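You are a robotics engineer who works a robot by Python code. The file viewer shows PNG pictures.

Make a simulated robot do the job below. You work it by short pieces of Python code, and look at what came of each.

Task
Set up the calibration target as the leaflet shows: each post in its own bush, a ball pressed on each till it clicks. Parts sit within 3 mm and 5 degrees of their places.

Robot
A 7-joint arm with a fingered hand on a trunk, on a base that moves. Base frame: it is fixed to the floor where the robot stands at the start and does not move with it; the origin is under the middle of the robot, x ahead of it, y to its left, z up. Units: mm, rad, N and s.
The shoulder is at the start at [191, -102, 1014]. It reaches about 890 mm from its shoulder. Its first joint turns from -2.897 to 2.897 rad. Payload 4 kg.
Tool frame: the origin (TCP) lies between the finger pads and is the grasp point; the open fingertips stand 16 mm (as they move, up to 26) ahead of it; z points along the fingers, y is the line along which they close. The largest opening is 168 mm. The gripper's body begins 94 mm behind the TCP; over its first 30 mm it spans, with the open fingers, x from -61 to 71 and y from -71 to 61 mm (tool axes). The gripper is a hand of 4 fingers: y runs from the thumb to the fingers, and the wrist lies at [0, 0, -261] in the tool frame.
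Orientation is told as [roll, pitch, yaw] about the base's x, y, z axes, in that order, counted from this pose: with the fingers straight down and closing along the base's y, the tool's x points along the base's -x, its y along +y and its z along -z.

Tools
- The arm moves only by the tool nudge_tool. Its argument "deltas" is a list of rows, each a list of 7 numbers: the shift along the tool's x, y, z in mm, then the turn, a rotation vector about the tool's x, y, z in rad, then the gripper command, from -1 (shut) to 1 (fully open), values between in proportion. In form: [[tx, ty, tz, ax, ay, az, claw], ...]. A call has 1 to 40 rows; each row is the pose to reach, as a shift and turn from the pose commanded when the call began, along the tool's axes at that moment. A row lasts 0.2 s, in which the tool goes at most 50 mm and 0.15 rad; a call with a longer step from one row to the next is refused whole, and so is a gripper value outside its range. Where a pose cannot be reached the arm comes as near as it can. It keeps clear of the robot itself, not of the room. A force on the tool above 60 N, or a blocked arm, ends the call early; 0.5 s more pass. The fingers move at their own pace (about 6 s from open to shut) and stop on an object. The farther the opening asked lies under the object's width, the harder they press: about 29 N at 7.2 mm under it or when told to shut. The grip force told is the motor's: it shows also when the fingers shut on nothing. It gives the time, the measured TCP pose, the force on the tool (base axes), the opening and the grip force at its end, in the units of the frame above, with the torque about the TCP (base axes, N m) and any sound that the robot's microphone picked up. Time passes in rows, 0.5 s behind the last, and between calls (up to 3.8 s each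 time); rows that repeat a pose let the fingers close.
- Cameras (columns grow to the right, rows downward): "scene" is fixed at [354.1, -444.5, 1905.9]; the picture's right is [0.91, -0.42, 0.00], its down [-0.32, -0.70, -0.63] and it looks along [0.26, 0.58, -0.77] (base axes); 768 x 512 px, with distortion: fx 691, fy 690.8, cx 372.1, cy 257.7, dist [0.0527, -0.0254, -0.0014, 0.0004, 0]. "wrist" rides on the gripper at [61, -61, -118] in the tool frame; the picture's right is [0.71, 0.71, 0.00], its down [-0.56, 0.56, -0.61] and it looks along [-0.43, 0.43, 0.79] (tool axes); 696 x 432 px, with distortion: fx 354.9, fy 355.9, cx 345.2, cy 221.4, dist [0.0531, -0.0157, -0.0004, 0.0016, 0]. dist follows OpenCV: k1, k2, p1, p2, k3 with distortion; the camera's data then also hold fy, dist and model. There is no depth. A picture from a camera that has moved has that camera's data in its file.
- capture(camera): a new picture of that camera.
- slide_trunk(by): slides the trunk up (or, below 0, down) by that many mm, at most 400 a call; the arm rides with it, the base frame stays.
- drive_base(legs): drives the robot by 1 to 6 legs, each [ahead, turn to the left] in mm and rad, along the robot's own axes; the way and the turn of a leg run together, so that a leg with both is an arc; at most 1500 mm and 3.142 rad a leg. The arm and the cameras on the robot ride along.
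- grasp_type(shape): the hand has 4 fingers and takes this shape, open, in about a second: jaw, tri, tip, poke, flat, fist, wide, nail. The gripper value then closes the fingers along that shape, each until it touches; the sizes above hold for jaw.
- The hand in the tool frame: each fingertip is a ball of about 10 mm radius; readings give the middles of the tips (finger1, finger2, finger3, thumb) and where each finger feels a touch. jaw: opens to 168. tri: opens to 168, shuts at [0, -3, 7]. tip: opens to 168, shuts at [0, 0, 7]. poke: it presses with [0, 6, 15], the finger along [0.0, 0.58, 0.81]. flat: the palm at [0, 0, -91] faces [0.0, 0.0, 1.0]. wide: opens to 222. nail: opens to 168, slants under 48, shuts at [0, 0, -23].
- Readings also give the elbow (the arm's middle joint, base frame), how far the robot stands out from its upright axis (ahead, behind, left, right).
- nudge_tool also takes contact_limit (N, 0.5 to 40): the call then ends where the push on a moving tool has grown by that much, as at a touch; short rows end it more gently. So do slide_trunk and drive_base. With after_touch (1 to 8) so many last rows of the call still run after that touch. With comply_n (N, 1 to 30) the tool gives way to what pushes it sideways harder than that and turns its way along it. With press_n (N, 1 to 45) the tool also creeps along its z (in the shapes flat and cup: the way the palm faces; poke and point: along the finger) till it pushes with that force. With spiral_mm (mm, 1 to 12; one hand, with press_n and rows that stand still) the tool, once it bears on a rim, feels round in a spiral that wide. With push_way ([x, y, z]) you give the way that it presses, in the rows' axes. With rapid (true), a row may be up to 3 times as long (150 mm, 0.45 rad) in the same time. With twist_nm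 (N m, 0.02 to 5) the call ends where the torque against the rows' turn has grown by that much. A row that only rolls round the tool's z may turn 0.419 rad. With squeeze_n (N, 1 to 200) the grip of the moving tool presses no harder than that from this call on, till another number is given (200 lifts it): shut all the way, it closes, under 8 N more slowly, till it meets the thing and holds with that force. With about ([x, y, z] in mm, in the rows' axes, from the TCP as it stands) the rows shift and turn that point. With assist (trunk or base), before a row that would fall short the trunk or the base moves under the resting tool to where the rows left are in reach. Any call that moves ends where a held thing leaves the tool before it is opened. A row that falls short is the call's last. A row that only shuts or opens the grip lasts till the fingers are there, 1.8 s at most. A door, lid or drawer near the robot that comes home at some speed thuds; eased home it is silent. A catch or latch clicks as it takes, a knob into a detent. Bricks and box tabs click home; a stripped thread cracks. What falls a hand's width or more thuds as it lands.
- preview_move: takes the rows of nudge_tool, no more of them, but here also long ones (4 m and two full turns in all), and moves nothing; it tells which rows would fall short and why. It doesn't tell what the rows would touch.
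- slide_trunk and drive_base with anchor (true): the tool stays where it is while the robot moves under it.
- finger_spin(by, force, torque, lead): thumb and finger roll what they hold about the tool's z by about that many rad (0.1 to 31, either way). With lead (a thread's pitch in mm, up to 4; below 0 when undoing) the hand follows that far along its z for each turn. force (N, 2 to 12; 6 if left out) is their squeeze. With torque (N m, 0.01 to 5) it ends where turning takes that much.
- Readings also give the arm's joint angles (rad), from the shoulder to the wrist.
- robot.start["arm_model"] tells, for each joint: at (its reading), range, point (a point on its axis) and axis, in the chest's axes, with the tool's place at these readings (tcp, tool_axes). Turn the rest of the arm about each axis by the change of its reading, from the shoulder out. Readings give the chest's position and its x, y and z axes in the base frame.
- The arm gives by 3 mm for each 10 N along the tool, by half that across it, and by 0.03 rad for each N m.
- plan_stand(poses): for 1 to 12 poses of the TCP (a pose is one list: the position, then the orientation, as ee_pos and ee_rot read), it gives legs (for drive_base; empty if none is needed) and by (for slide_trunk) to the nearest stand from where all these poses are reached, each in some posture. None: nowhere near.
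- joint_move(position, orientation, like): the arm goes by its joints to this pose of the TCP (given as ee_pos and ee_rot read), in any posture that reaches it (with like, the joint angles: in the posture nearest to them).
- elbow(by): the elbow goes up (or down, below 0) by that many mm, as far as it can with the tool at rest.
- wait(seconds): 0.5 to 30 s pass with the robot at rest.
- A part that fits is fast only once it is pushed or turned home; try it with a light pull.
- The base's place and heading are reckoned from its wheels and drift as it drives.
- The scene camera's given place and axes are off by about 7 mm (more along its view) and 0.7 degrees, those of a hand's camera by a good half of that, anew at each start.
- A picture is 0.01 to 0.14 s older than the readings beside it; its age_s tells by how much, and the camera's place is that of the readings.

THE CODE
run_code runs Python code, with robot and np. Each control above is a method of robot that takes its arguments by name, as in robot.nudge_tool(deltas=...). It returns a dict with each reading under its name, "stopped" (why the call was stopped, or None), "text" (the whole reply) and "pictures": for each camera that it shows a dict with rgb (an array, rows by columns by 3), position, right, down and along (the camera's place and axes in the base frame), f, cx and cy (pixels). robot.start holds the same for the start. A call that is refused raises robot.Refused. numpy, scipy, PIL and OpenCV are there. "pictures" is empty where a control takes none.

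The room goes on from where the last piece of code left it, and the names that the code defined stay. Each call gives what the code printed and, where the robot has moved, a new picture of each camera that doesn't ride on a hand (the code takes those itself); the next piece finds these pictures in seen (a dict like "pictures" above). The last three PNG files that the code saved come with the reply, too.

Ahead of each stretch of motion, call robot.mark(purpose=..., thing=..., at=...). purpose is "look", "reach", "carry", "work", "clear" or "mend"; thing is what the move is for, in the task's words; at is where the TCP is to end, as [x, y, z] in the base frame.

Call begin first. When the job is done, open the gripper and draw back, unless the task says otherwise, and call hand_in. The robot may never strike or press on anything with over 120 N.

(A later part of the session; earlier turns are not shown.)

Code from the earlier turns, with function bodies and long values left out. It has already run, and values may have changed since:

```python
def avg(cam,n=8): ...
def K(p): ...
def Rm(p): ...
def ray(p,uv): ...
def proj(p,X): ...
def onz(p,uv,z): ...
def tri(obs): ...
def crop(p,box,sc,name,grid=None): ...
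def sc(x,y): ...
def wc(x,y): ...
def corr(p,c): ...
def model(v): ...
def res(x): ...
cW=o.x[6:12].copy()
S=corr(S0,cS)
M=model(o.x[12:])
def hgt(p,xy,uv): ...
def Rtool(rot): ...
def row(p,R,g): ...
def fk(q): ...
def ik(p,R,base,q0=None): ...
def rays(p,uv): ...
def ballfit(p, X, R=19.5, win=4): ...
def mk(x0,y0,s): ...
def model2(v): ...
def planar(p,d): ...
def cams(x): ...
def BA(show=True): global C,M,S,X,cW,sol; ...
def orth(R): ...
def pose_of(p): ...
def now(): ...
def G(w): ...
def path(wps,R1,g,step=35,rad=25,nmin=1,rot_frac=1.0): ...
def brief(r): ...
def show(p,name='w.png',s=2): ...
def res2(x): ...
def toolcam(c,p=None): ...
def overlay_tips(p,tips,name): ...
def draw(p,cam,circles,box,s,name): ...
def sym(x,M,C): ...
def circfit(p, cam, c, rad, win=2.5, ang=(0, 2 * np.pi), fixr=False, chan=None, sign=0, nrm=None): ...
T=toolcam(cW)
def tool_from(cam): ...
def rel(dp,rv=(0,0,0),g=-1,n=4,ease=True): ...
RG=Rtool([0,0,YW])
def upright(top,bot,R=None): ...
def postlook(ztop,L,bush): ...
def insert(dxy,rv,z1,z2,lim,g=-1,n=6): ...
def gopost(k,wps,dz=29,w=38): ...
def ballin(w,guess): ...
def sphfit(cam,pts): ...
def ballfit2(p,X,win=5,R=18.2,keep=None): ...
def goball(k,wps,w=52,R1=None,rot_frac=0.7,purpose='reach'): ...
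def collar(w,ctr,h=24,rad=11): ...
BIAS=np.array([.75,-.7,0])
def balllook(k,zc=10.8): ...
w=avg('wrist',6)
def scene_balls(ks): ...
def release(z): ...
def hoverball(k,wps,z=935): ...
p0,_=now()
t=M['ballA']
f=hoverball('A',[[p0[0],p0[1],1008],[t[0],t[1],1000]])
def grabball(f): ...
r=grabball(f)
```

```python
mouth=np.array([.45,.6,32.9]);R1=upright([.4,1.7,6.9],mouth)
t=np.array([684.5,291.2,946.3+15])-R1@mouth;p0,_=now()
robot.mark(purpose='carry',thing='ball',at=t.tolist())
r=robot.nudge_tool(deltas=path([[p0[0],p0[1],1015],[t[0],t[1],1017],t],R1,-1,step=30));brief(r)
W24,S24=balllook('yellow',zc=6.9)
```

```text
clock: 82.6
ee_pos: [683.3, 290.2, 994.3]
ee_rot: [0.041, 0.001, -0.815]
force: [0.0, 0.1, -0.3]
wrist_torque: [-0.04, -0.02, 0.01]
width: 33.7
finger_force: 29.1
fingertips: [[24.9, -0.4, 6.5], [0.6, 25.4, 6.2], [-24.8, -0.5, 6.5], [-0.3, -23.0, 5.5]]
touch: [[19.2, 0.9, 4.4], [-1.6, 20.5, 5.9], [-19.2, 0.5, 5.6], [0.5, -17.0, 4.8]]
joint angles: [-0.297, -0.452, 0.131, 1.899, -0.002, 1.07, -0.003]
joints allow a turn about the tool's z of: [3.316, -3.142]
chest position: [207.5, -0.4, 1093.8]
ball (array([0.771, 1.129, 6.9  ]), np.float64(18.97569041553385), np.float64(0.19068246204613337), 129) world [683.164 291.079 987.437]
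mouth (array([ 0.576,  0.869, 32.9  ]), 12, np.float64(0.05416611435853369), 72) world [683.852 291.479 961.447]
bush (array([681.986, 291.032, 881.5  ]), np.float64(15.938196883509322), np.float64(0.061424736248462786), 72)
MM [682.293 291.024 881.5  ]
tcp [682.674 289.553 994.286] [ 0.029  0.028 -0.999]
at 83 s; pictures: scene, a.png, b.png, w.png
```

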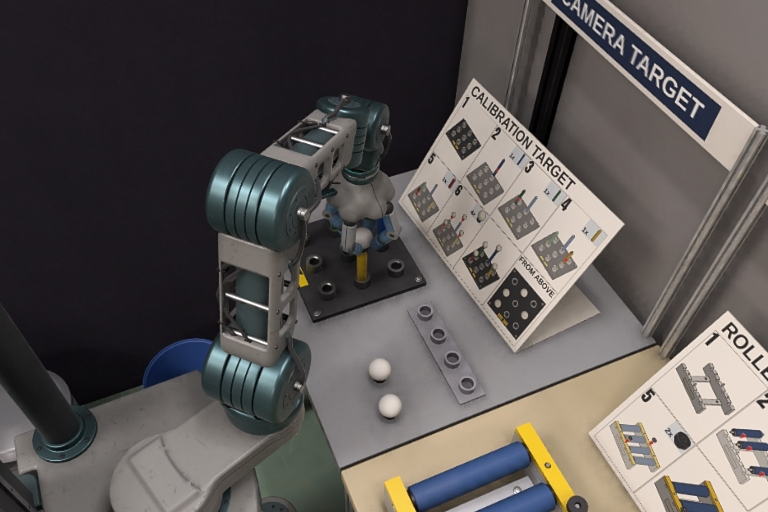

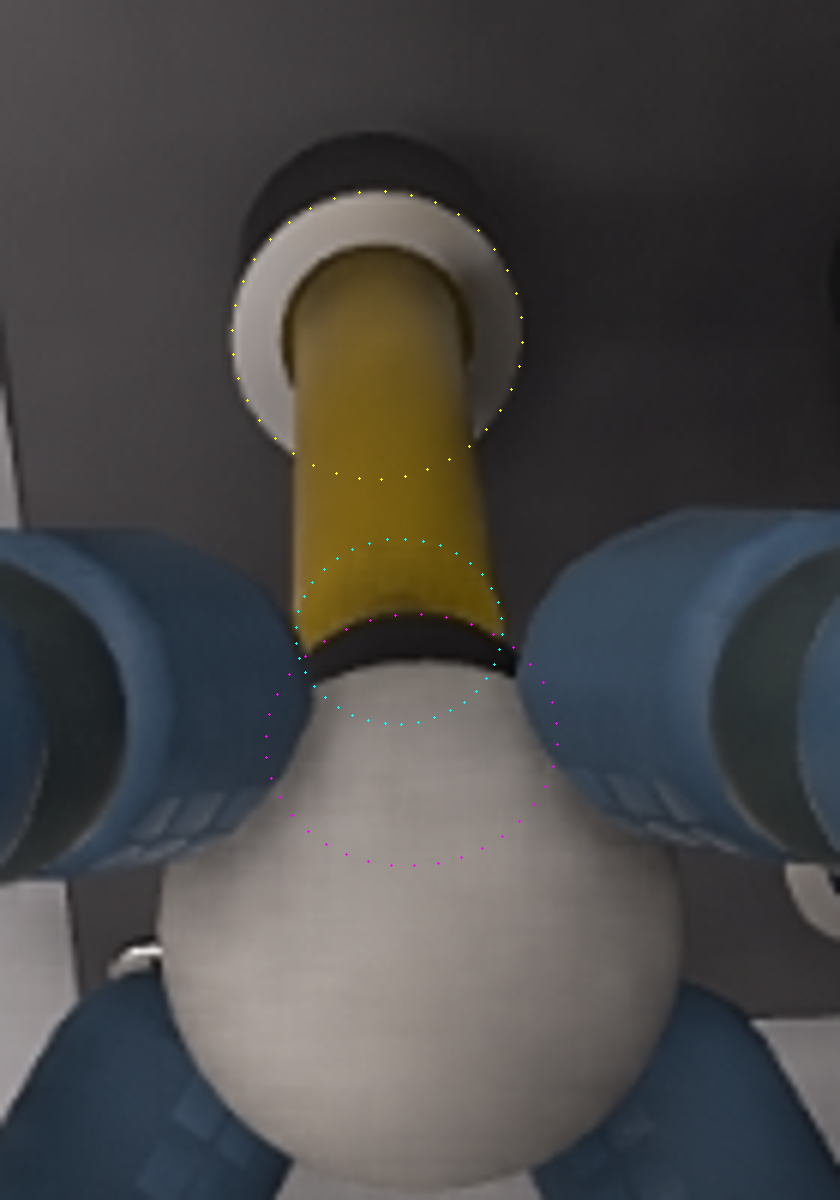

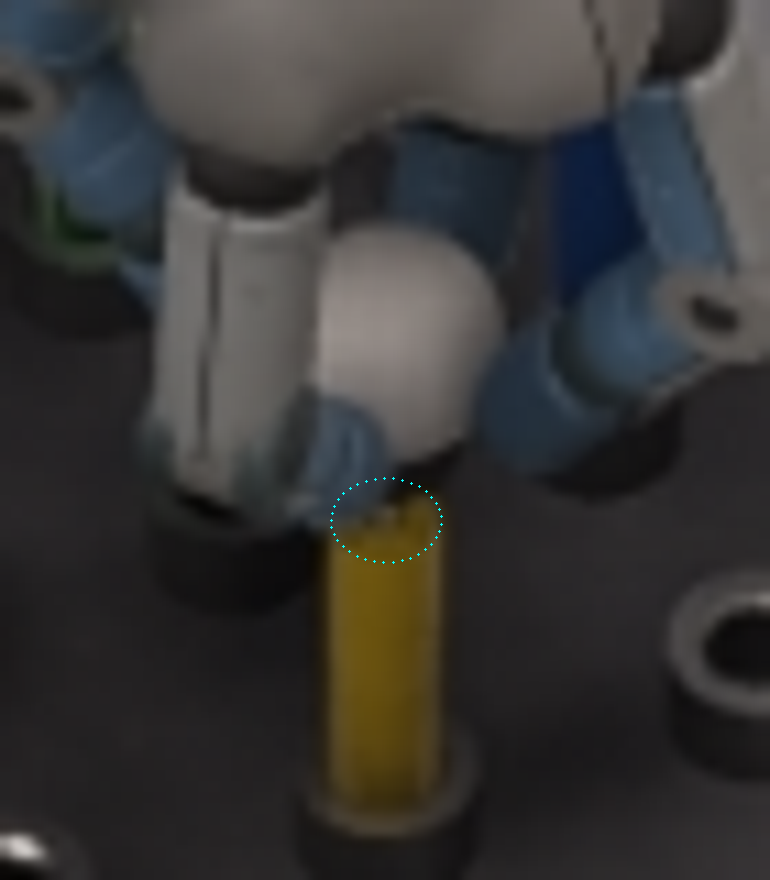

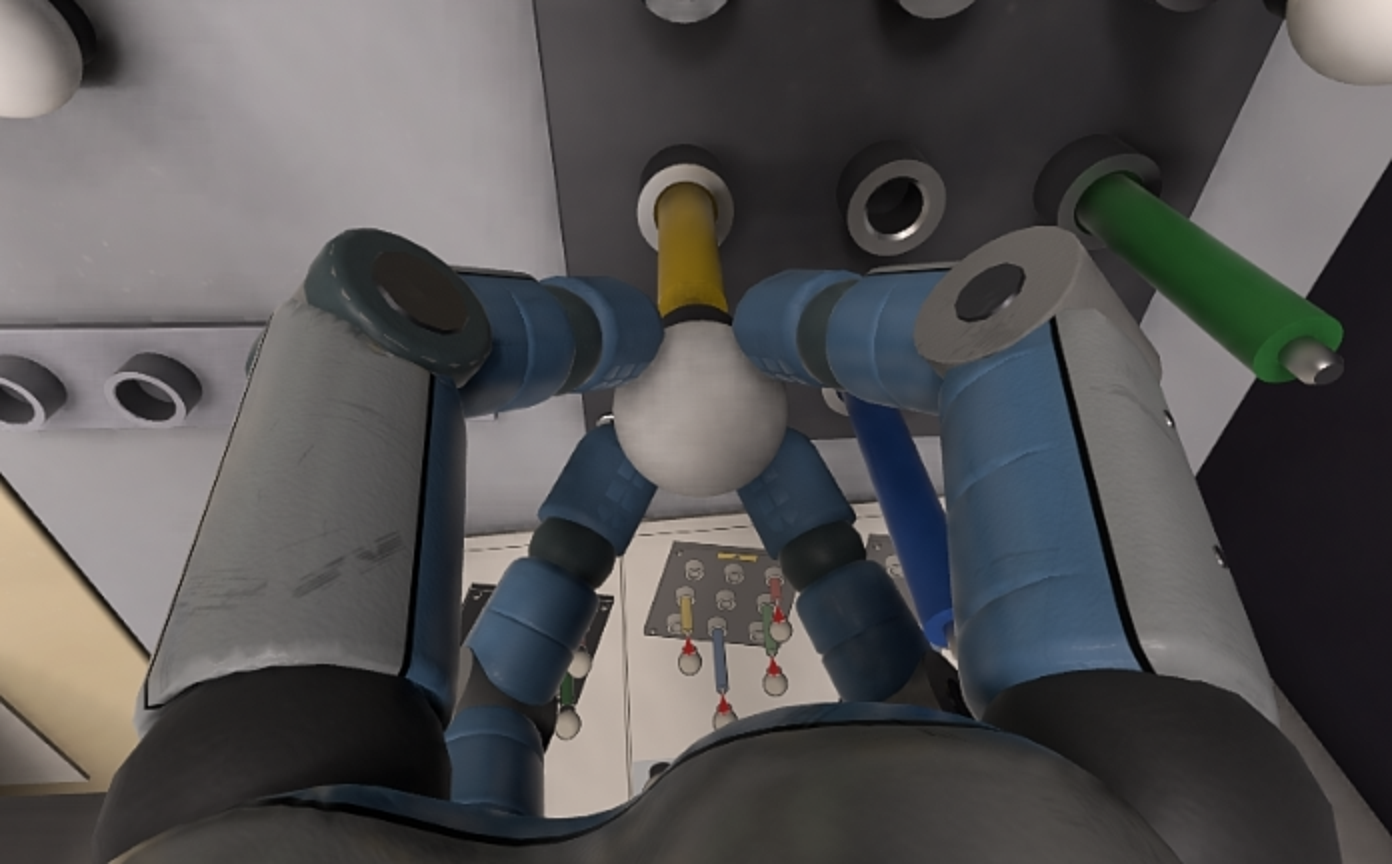

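```python
robot.mark(purpose='work',thing='ball',at=[683,290,979])
r=insert([-0.8,0],[-0.012,0.02,0],3,25,10,n=5);brief(r)
w=avg('wrist',6);print(pose_of(w)[0],ballfit2(toolcam(cW,w),np.array([.8,1.1,6.9]),win=7,R=19)[:4]);crop(w,(280,50,420,250),5,'a.png')
crop(avg('scene',6),(327,215,397,295),10,'b.png')
```

```text
clock: 84.8
ee_pos: [683.1, 288.7, 978.9]
ee_rot: [0.025, 0.007, -0.814]
force: [0.3, -0.3, 1.8]
wrist_torque: [-0.03, 0.01, 0.0]
width: 33.8
finger_force: 28.6
fingertips: [[24.9, -0.4, 6.5], [0.6, 25.4, 6.2], [-24.8, -0.5, 6.5], [-0.3, -23.0, 5.5]]
touch: [[19.5, 0.8, 5.5], [-0.9, 19.3, 5.6], [-18.8, 0.9, 5.2], [0.3, -17.3, 4.8]]
joint angles: [-0.295, -0.447, 0.166, 1.911, -0.016, 1.04, 0.002]
joints allow a turn about the tool's z of: [3.316, -3.142]
chest position: [207.4, -0.4, 1093.8]
heard: snap
stopped in row 8: the force on the tool changed by as much as was asked; the commanded pose now lies on the row's line, as far along as the tool got
[681.518 289.29  979.047] (array([0.676, 1.137, 6.9  ]), np.float64(18.999417813031275), np.float64(0.19278198307042635), 131)
at 85 s; pictures: scene, a.png, b.png
```

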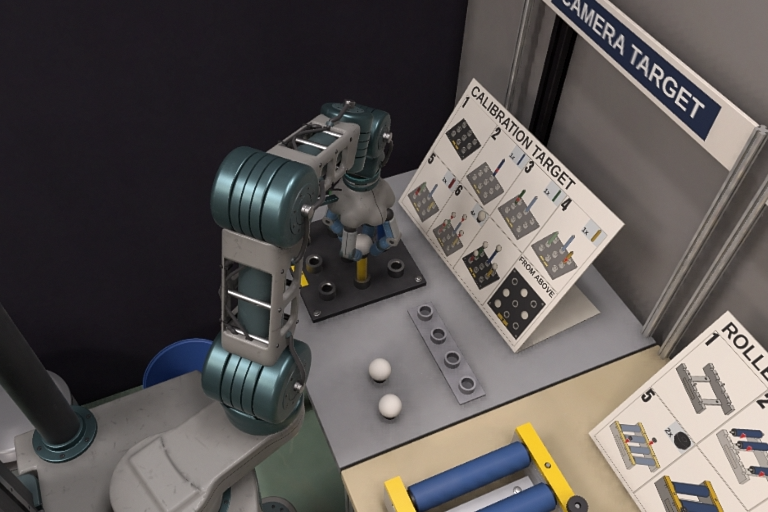

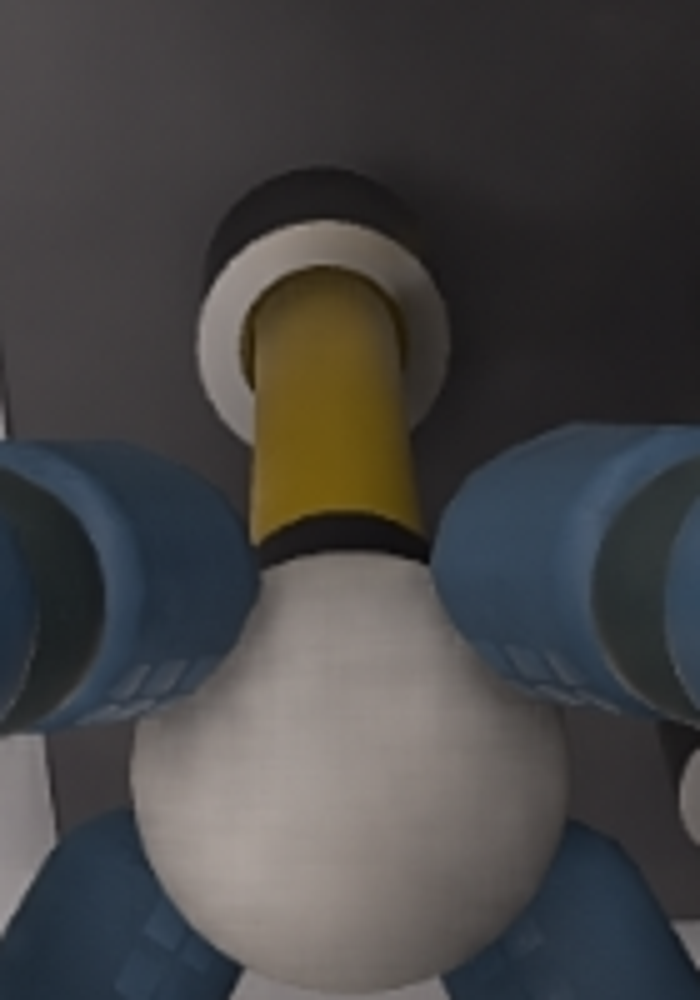

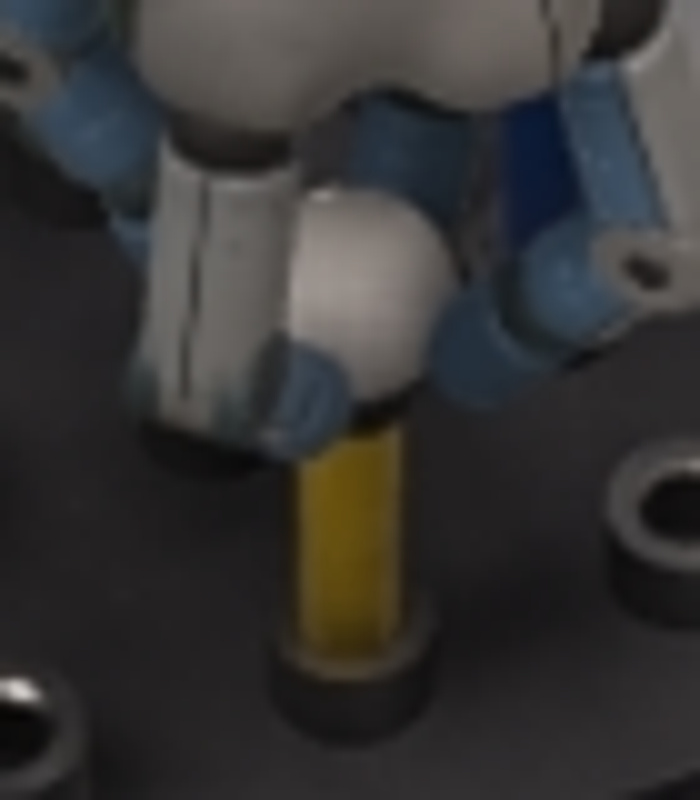

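```python
scene_balls('CD')
release(1030);p0,_=now();t=M['ballC']
f=hoverball('C',[[p0[0],p0[1],1034],[t[0]+1,t[1]+1,990]])
```

```text
C [630.27   97.819 876.973] [630.408  97.643 877.   ] (np.float64(0.09588731204638432), 90)
D [617.014  29.585 876.973] [617.218  29.498 877.   ] (np.float64(0.09743776533142892), 90)
open [0.3, -0.1, 0.5] 53.9 0.1
[632.0, 97.4, 933.0] [-0.3, -0.1, -0.1] None
tcp [631.985  96.505 933.359] ball (array([631.326,  97.13 , 875.   ]), np.float64(18.86556686884515), np.float64(0.10668072843241555), 180)
at 89 s; pictures: scene, w.png
```

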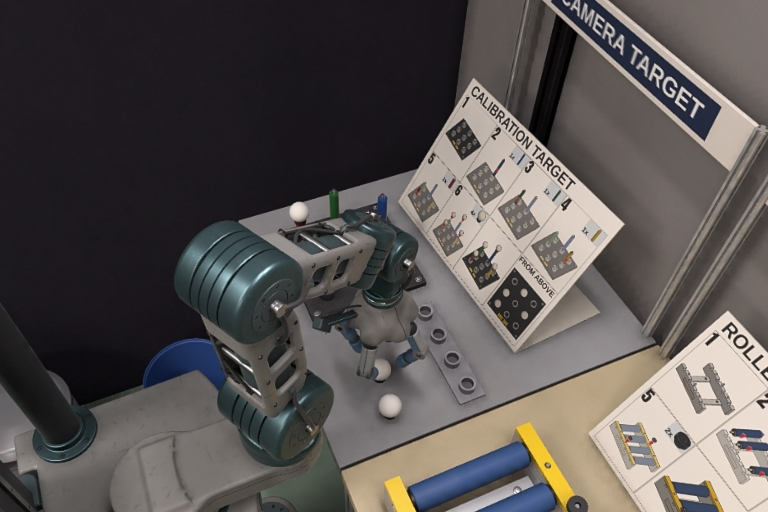

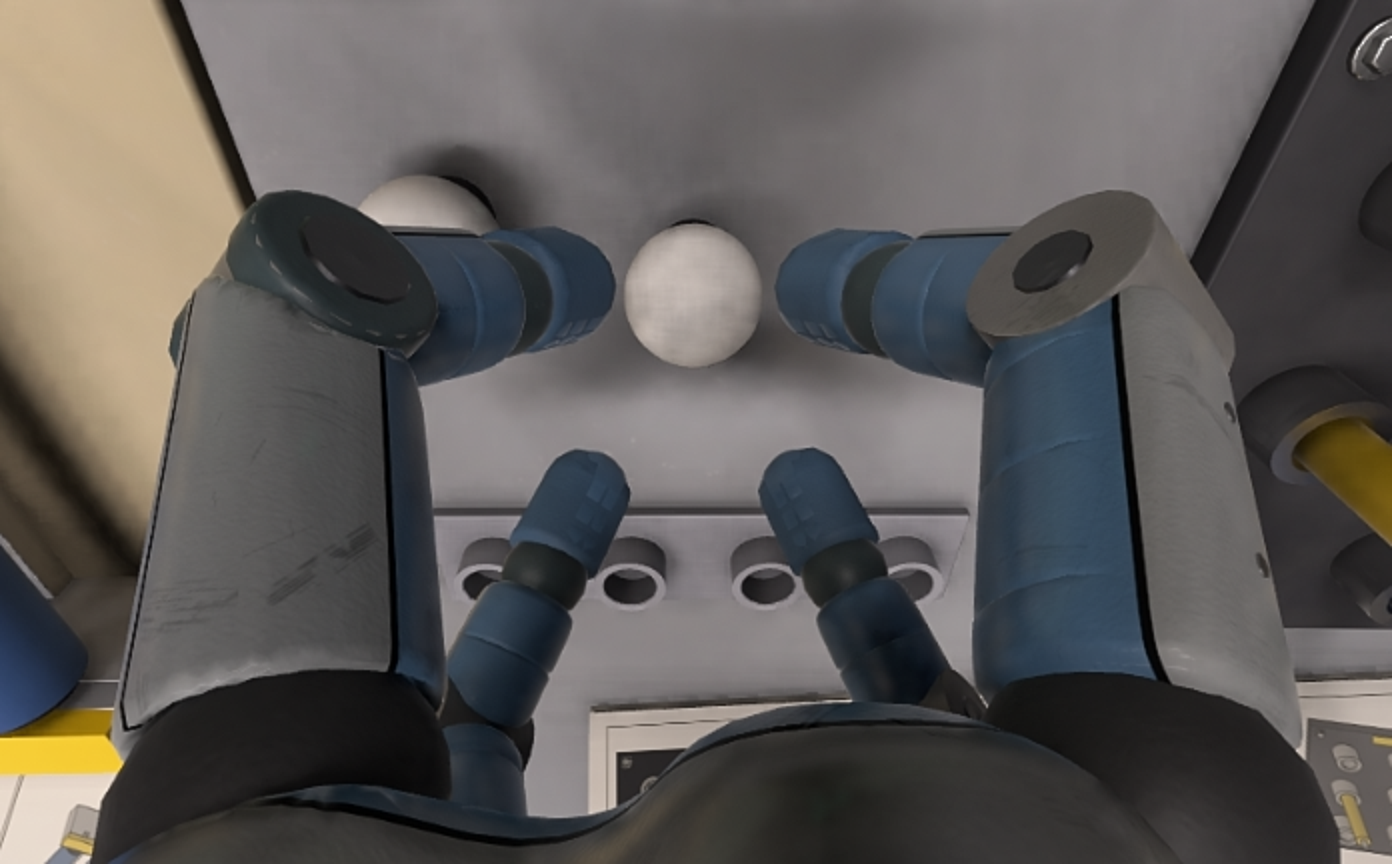

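```python
r=grabball(f)
```

```text
[631.5, 96.9, 885.2] [-0.1, 0.0, -0.4] None
ball in tool (array([ 1.606, -0.694, 10.8  ]), np.float64(19.034850796094624), np.float64(0.19365206925332956), 174) [ 1.124 -0.278 10.217]
32.4 20.5 [[20.0, 0.6, 6.6], [0.2, 18.8, 7.2], [-18.1, 0.9, 7.4], [0.0, -18.7, 6.8]] [[25.6, -0.1, 6.1], [-0.3, 25.1, 7.4], [-23.6, -0.2, 5.9], [-0.6, -25.4, 6.3]]
held (array([ 1.405, -0.232, 10.8  ]), np.float64(19.08378475475156), np.float64(0.09484525663943051), 124) (array([ 0.93 , -0.319, 36.8  ]), 12, np.float64(0.05134494985347349), 72) [632.168  98.101 885.926]
at 92 s; pictures: scene, b.png, a.png
```

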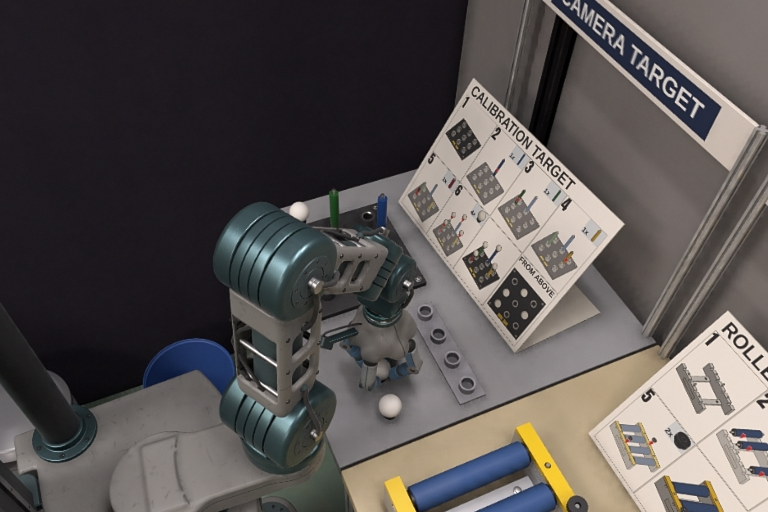

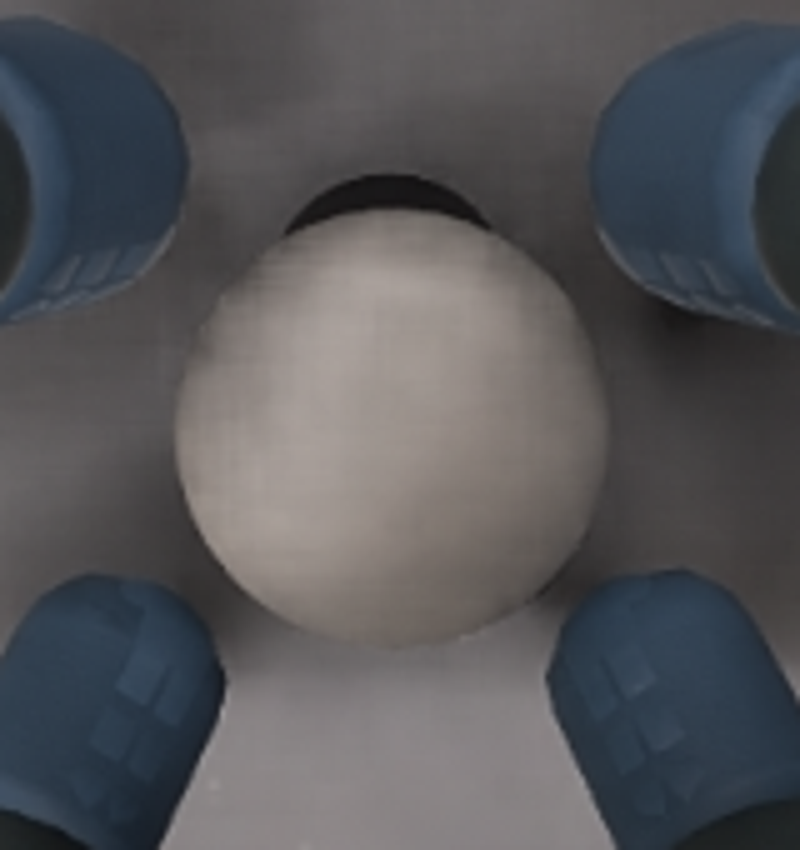

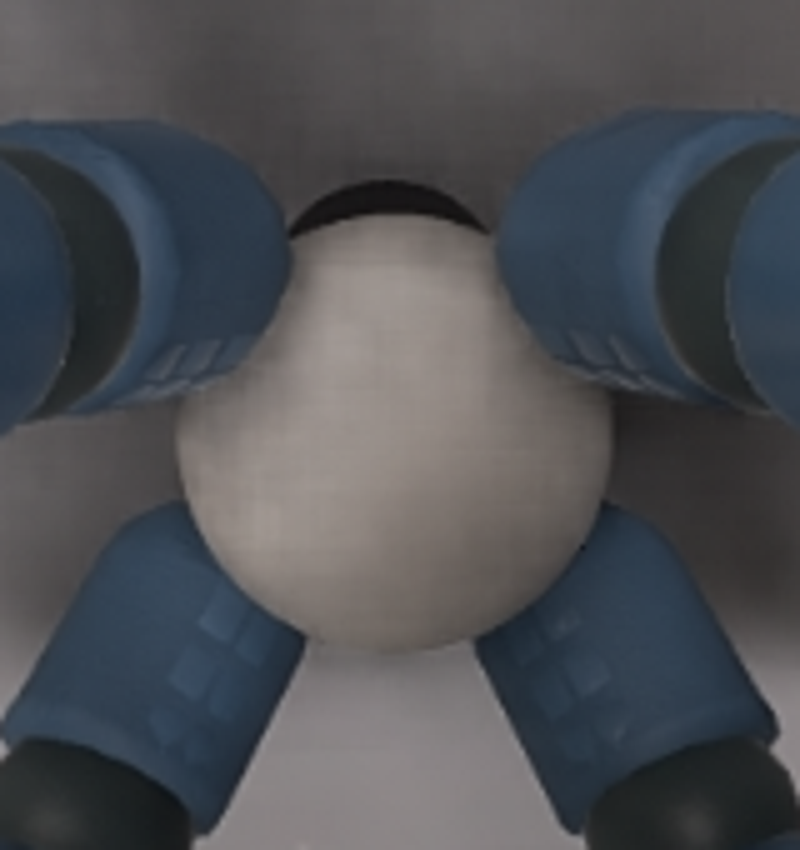

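```python
mouth=np.array([.6,.1,36]);t=np.array([687.6,430.7,971.3+15])-RG@mouth;p0,_=now()
robot.mark(purpose='carry',thing='ball',at=t.tolist())
r=robot.nudge_tool(deltas=path([[p0[0],p0[1],975],[650,230,1050],[t[0],t[1],1052],t],RG,-1,step=33));brief(r)
W25,S25=balllook('green',zc=10)
```

```text
clock: 96.0
ee_pos: [690.1, 430.9, 1022.9]
ee_rot: [-0.001, -0.002, -0.817]
force: [-0.9, 0.2, -0.5]
wrist_torque: [-0.05, 0.0, -0.04]
width: 32.4
finger_force: 20.3
fingertips: [[25.3, -0.4, 5.7], [-0.3, 25.1, 7.4], [-23.6, -0.2, 5.9], [-0.6, -25.4, 6.3]]
touch: [[19.6, 0.6, 7.1], [0.1, 19.0, 7.5], [-18.0, 0.8, 6.7], [-0.5, -19.0, 7.0]]
joint angles: [-0.435, -0.489, 0.531, 1.23, 0.005, 1.379, 0.168]
joints allow a turn about the tool's z of: [2.967, -4.363]
chest position: [207.5, -0.4, 1094.2]
ball (array([ 1.682, -0.766, 10.   ]), np.float64(18.959578331192596), np.float64(0.18504784486927187), 128) world [ 686.716  430.915 1012.837]
mouth (array([ 1.037, -0.619, 36.   ]), 12, np.float64(0.05056240868901973), 38) world [687.305 430.497 986.839]
bush (array([685.642, 430.723, 881.5  ]), np.float64(16.003031164204167), np.float64(0.06755445736637888), 72)
MM [685.475 430.718 881.5  ]
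tcp [ 688.41   430.232 1022.841] [ 0.002 -0.002 -1.   ]
at 96 s; pictures: scene, a.png, b.png, w.png
```

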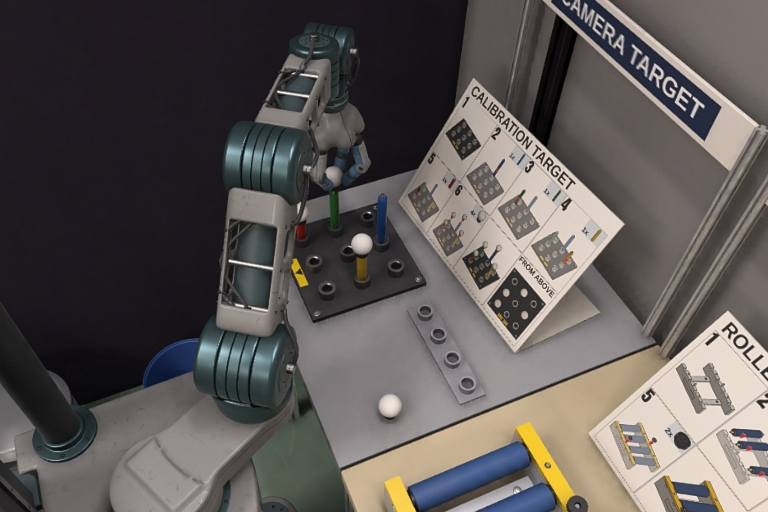

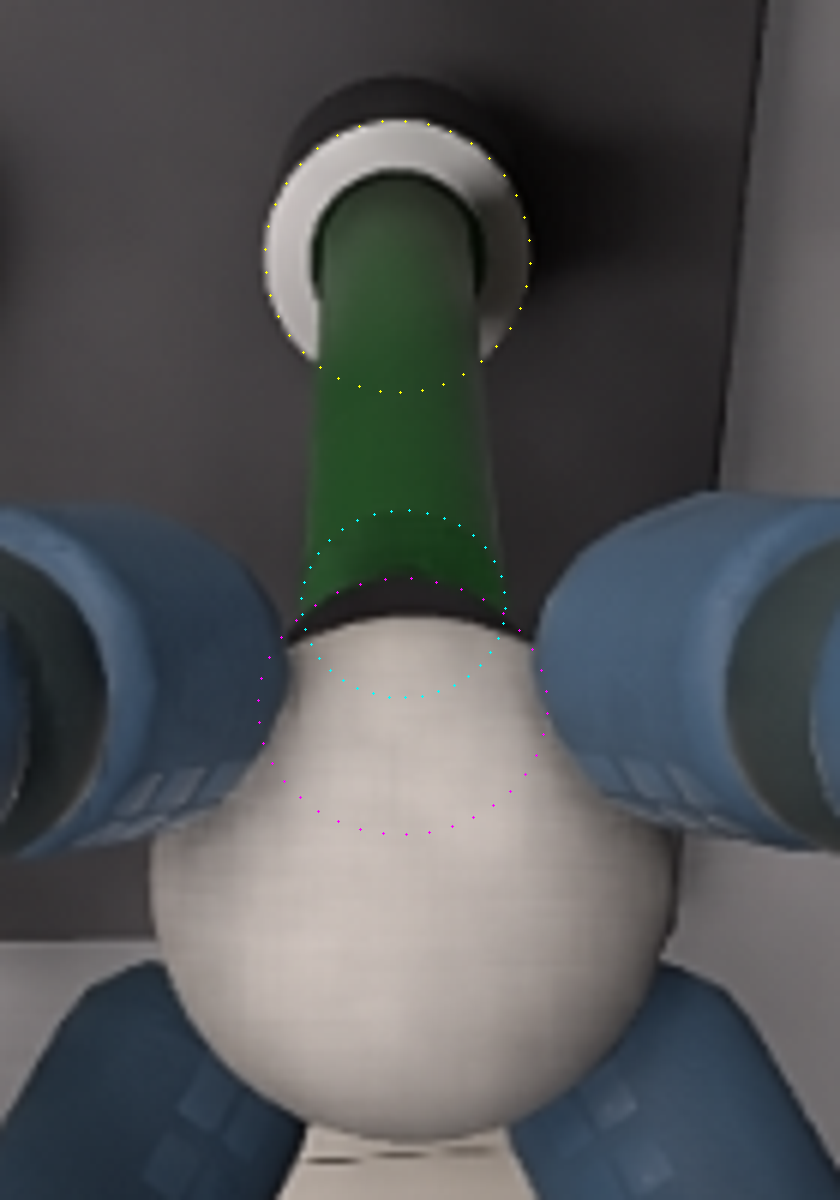

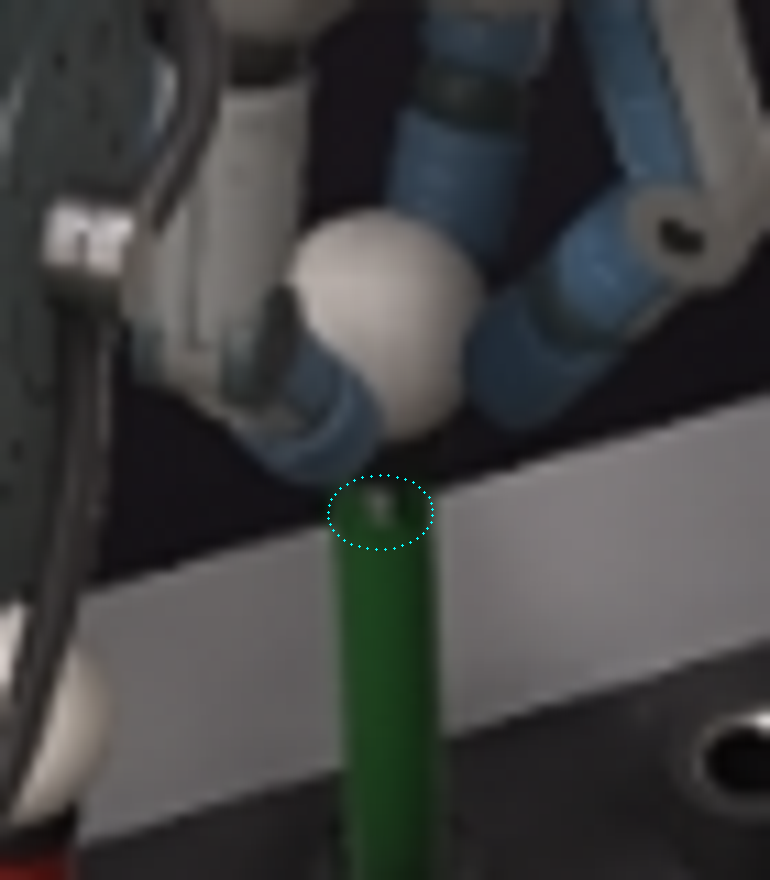

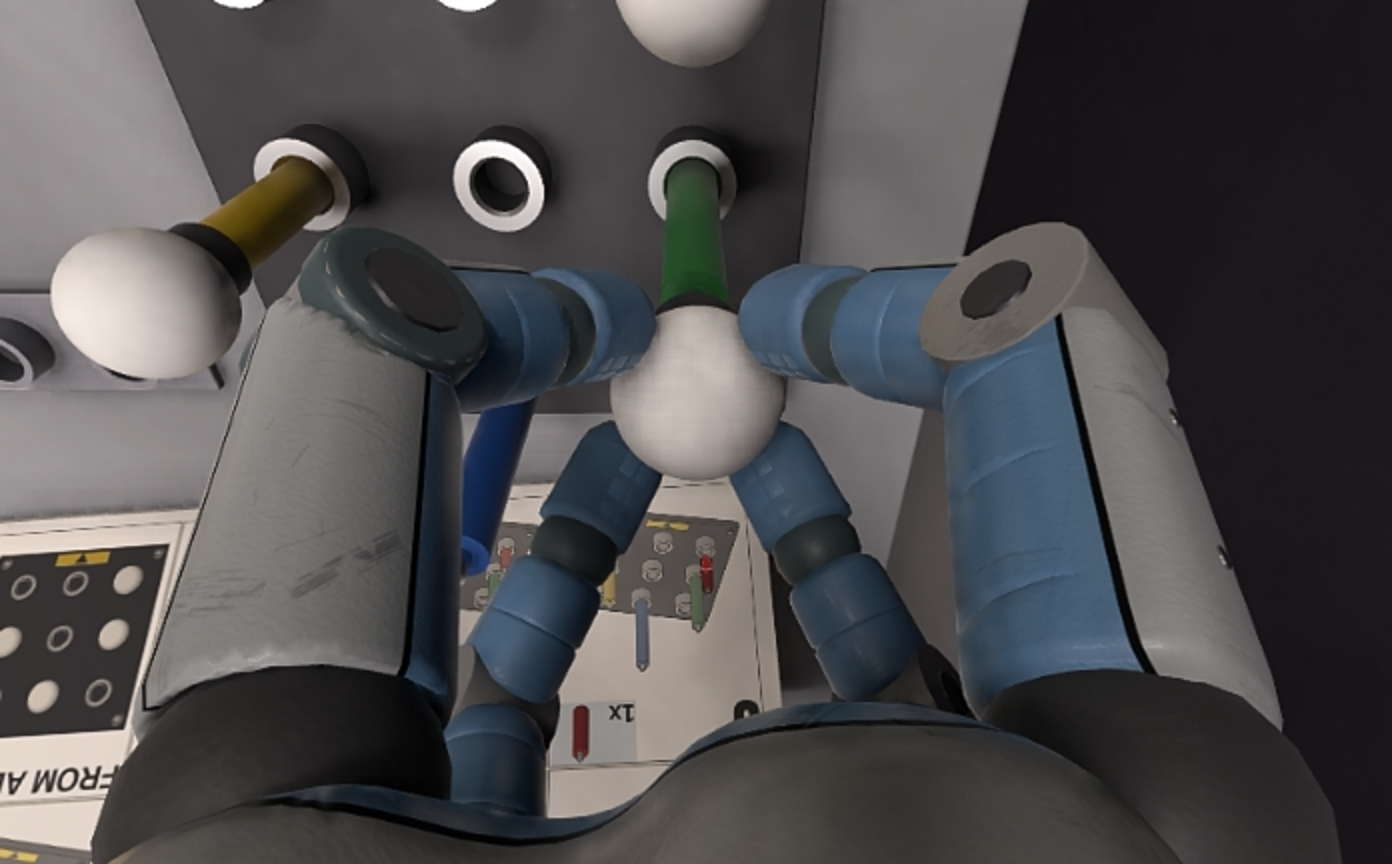

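```python
robot.mark(purpose='work',thing='ball',at=[687,431,1007])
r=insert([-1.6,0.1],[0,0,0],3,25,10,n=5);brief(r)
w=avg('wrist',6);print(pose_of(w)[0],ballfit2(toolcam(cW,w),np.array([1.6,-.7,10]),win=7,R=19)[:4]);crop(w,(280,50,420,250),5,'a.png')
crop(avg('scene',6),(298,155,368,235),10,'b.png')
```

```text
clock: 98.2
ee_pos: [687.7, 431.1, 1006.3]
ee_rot: [0.001, 0.0, -0.817]
force: [-0.3, -0.3, 1.4]
wrist_torque: [0.01, -0.05, 0.04]
width: 33.1
finger_force: 28.6
fingertips: [[25.3, -0.4, 5.7], [-0.3, 25.1, 7.4], [-23.6, -0.2, 5.9], [-0.6, -25.4, 6.3]]
touch: [[19.7, 0.5, 6.8], [0.2, 18.6, 7.5], [-18.2, 0.6, 5.5], [-0.9, -18.8, 6.8]]
joint angles: [-0.428, -0.501, 0.536, 1.278, 0.0, 1.326, 0.176]
joints allow a turn about the tool's z of: [2.967, -4.363]
chest position: [207.3, -0.5, 1094.1]
heard: snap
stopped in row 8: the force on the tool changed by as much as was asked; the commanded pose now lies on the row's line, as far along as the tool got
[ 687.927  431.862 1007.573] (array([ 1.448, -0.727, 10.   ]), np.float64(18.92606601642618), np.float64(0.18302603712868498), 128)
at 98 s; pictures: scene, a.png, b.png
```

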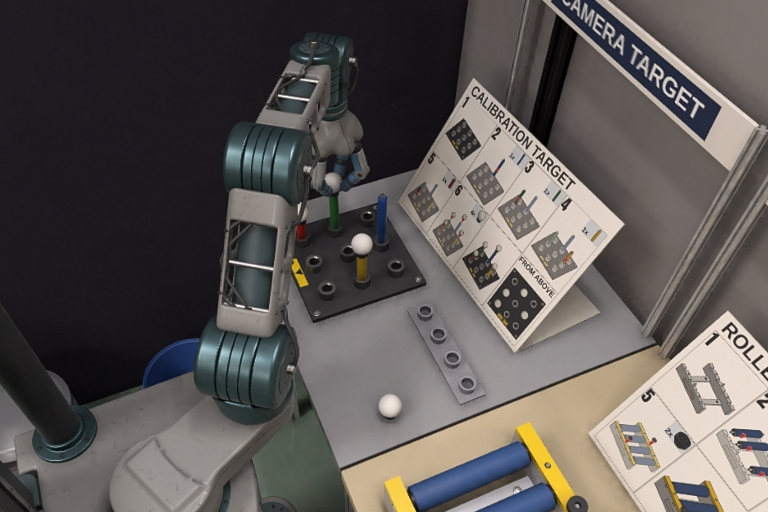

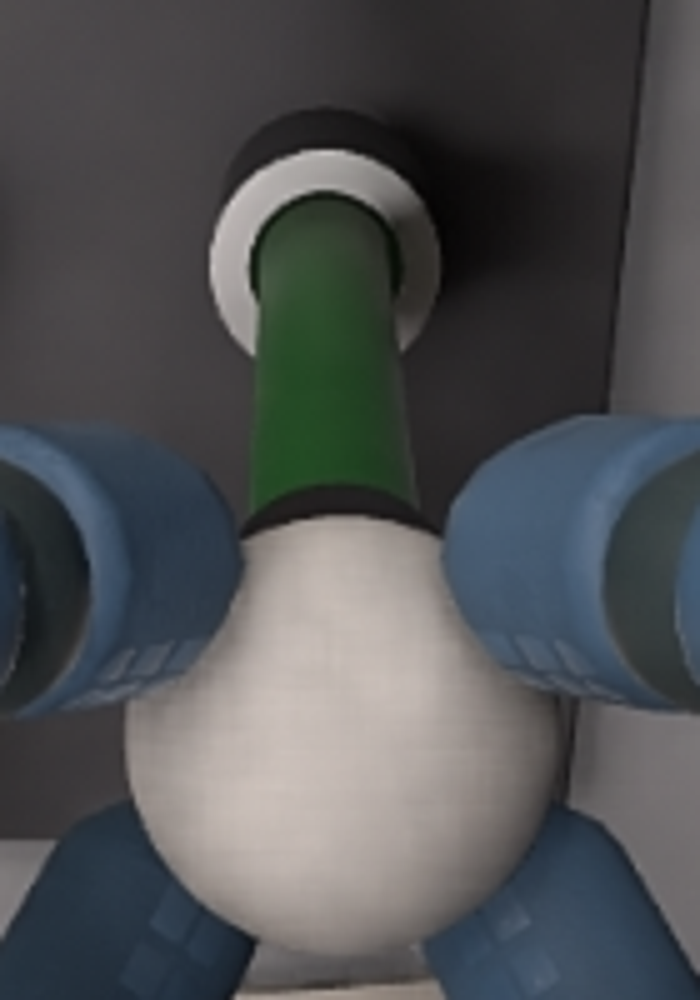

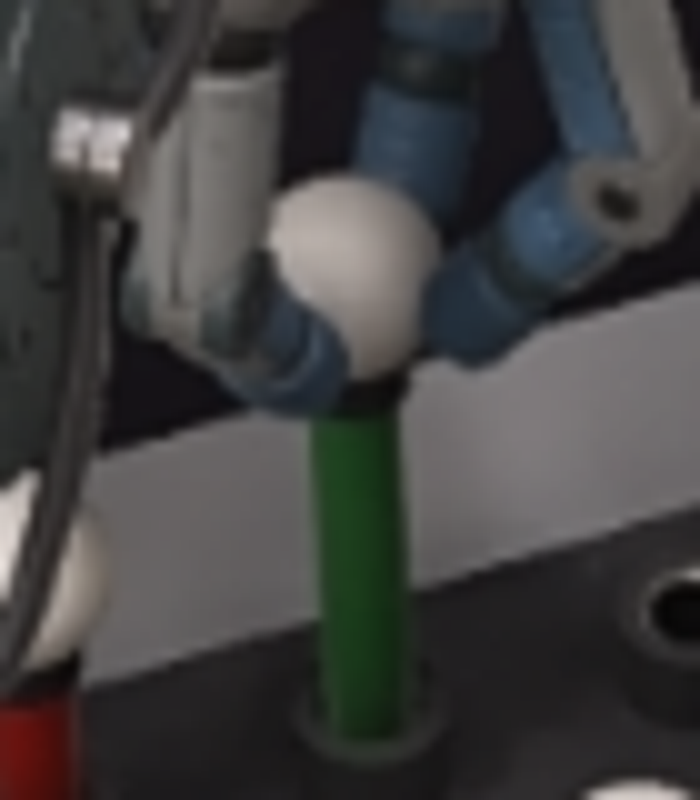

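```python
scene_balls('D')
p0,_=now();t=M['ballD'];wps=[[p0[0],p0[1],1060],[652,225,1042],[t[0]+1,t[1]+1,980]]
pv=robot.preview_move(deltas=path(wps+[[t[0]+1,t[1],884]],RG,G(53)))['text'];print(pv)
release(1058)
if 'every row' in pv: f=hoverball('D',wps)
```

```text
D [617.014  29.585 876.973] [617.164  29.498 877.   ] (np.float64(0.09585279369729159), 90)
every row is in reach
fingertips at the last pose, as now bent (base frame): [[600.0, 47.0, 877.0], [636.0, 45.0, 876.0], [634.0, 11.0, 877.0], [600.0, 11.0, 877.0]]
open [-0.5, -0.8, 0.4] 54.1 0.1
[618.5, 29.1, 933.4] [-0.2, 0.3, 0.9] None
tcp [618.514  30.243 933.791] ball (array([617.043,  31.004, 875.   ]), np.float64(18.792482669321164), np.float64(0.09997855966329454), 180)
at 104 s; pictures: scene, w.png
```

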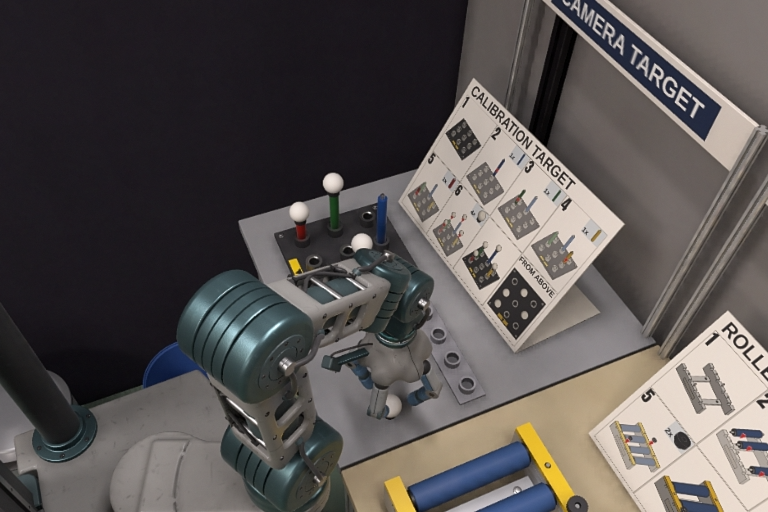

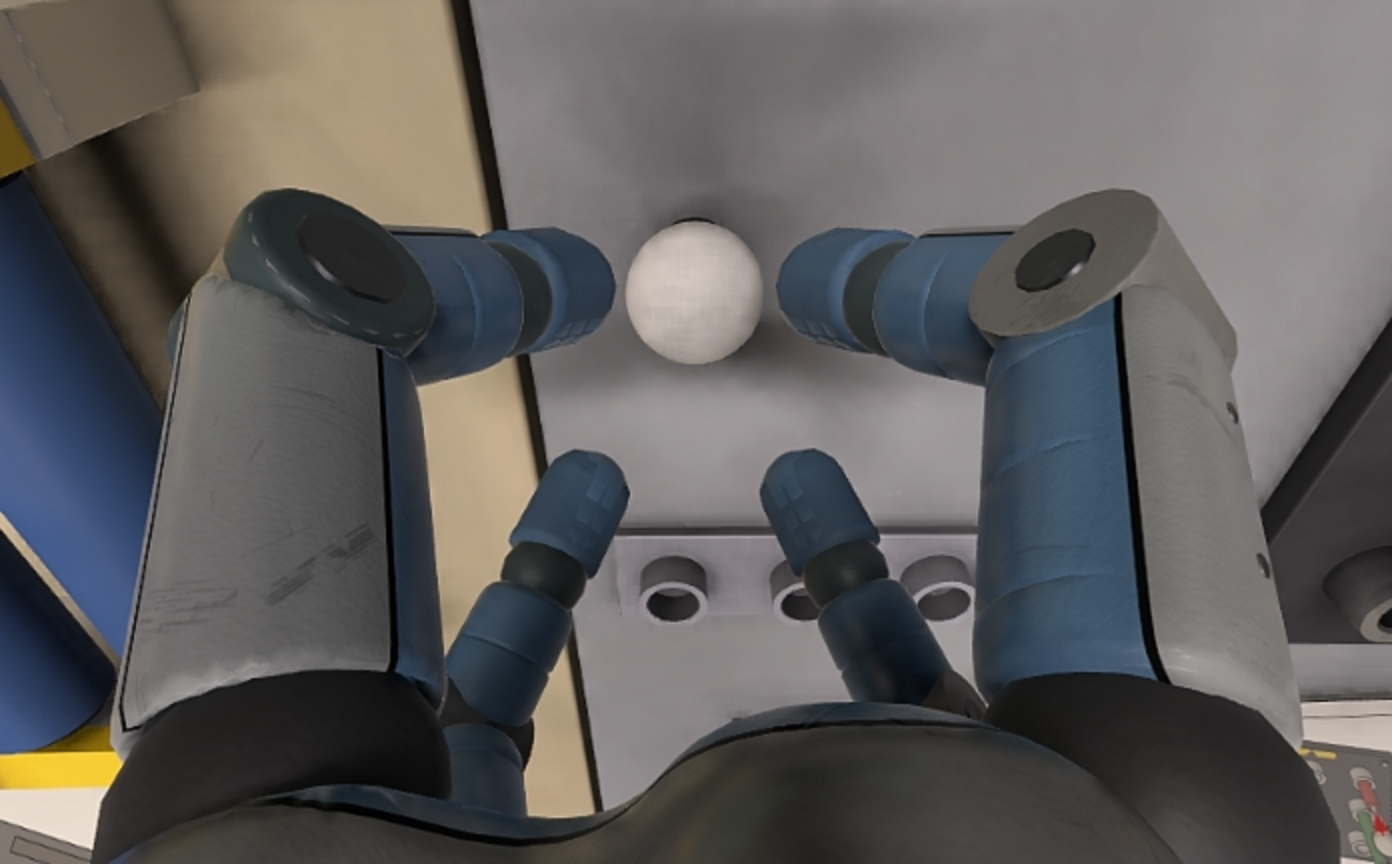

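```python
r=grabball(f)
```

```text
[617.4, 31.3, 887.4] [0.0, 0.5, -0.2] None
ball in tool (array([ 0.766, -2.387, 10.8  ]), np.float64(18.659974799985214), np.float64(0.20902195179551467), 179) [-0.932 -0.723 12.832]
33.1 20.3 [[17.2, -0.6, 9.2], [-0.6, 18.1, 9.3], [-19.0, -1.8, 7.9], [-1.0, -18.8, 9.0]] [[23.3, 0.5, 6.0], [-0.5, 24.0, 7.0], [-25.4, 0.1, 6.1], [0.0, -24.7, 5.6]]
held (array([ 0.769, -2.066, 10.8  ]), np.float64(18.68542083921044), np.float64(0.10174993934770096), 120) (array([ 0.377, -1.677, 36.8  ]), 12, np.float64(0.055028941008343324), 72) [617.983  30.592 886.856]
at 107 s; pictures: scene, b.png, a.png
```

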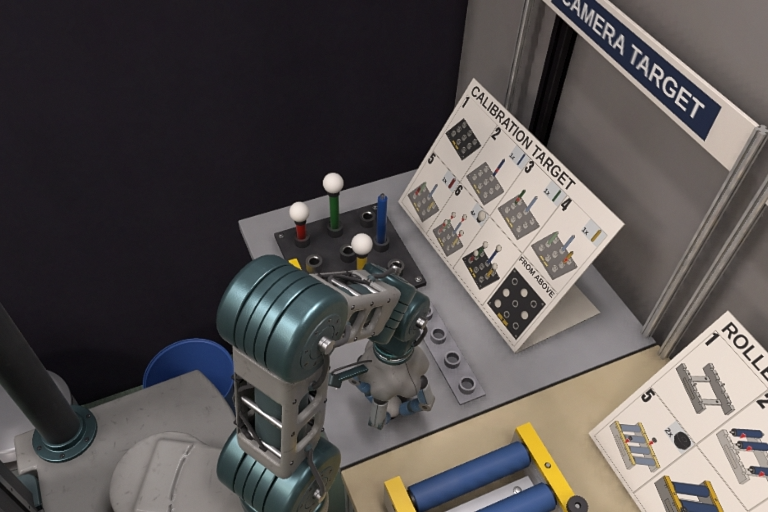

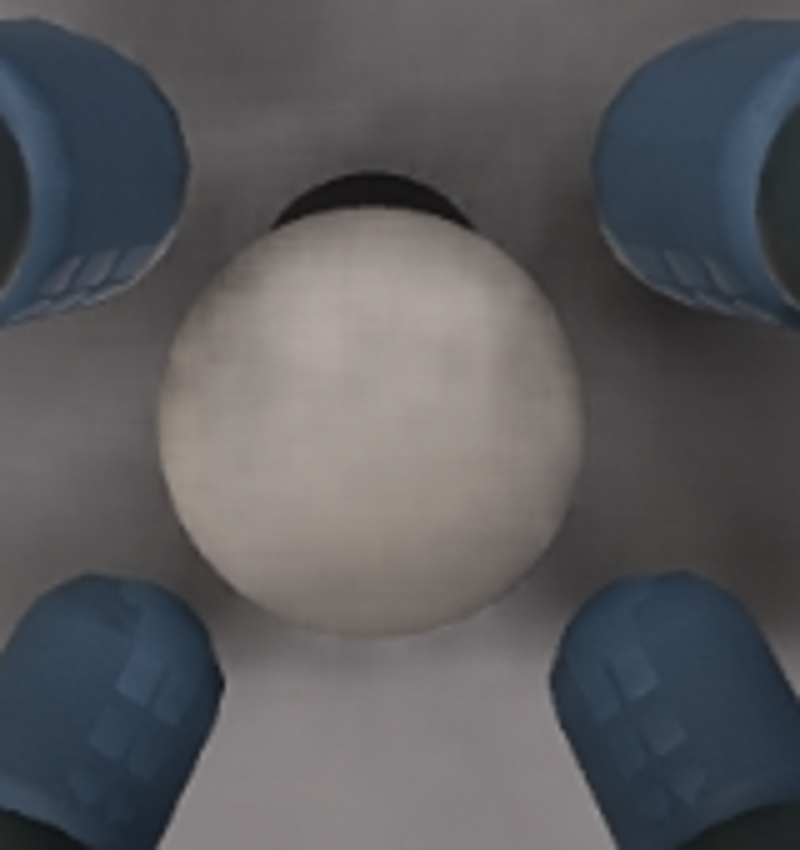

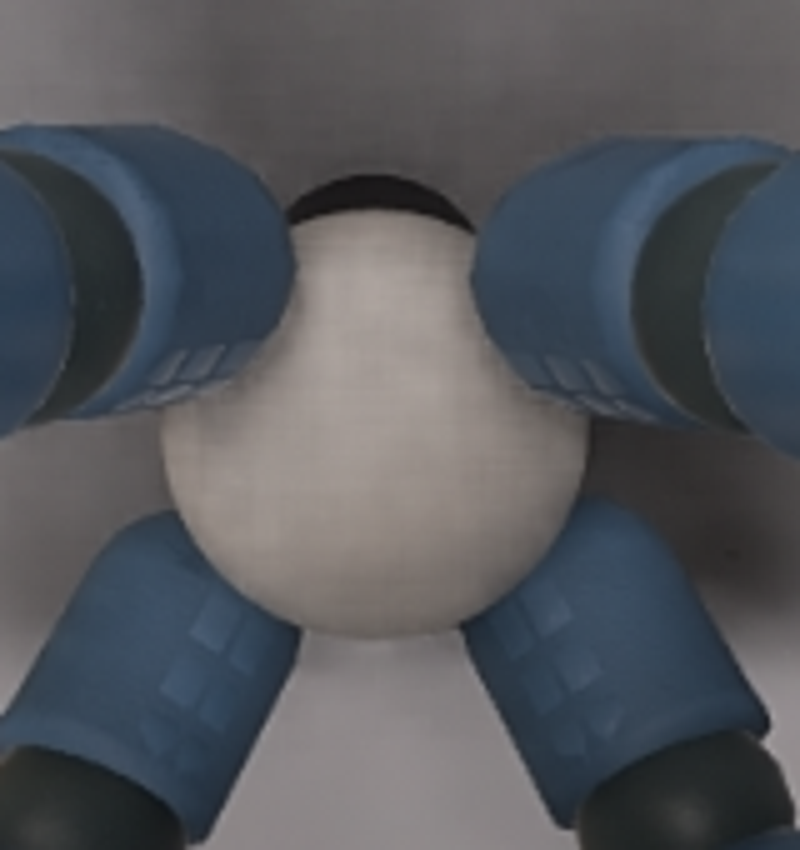

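```python
mouth=np.array([-.9,-.5,38.7]);t=np.array([754.3,358.3,996.3+15])-RG@mouth;p0,_=now()
robot.mark(purpose='carry',thing='ball',at=t.tolist())
r=robot.nudge_tool(deltas=path([[p0[0],p0[1],965],[695,205,1066],[t[0],t[1],1073],t],RG,-1,step=33));brief(r)
W26,S26=balllook('blue',zc=12.7)
```

```text
clock: 111.0
ee_pos: [755.9, 358.3, 1051.7]
ee_rot: [0.002, 0.005, -0.817]
force: [0.6, 0.2, -0.5]
wrist_torque: [0.03, -0.02, 0.0]
width: 33.2
finger_force: 29.4
fingertips: [[23.3, 0.5, 6.0], [-1.0, 23.5, 6.0], [-25.4, 0.1, 6.1], [0.0, -23.6, 6.4]]
touch: [[16.3, 0.3, 7.2], [-1.3, 17.9, 9.7], [-19.3, -1.2, 7.7], [-0.7, -19.2, 8.2]]
joint angles: [-0.168, -0.611, 0.585, 1.045, -0.066, 1.51, 0.093]
joints allow a turn about the tool's z of: [3.142, -3.84]
chest position: [207.1, -0.6, 1093.9]
ball (array([-0.242, -1.311, 12.7  ]), np.float64(18.955141897996942), np.float64(0.2116644690346968), 116) world [ 753.711  356.425 1039.178]
mouth (array([-0.486, -1.289, 38.7  ]), 12, np.float64(0.07691178166284995), 72) world [ 753.829  356.336 1013.177]
bush (array([754.433, 358.668, 881.5  ]), np.float64(15.968069747997543), np.float64(0.06692981574984547), 72)
BR [754.268 358.578 881.5  ]
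BL [754.71  358.773 881.5  ]
tcp [ 754.532  357.464 1051.879] [-0.002  0.003 -1.   ]
at 111 s; pictures: scene, a.png, b.png, w.png
```

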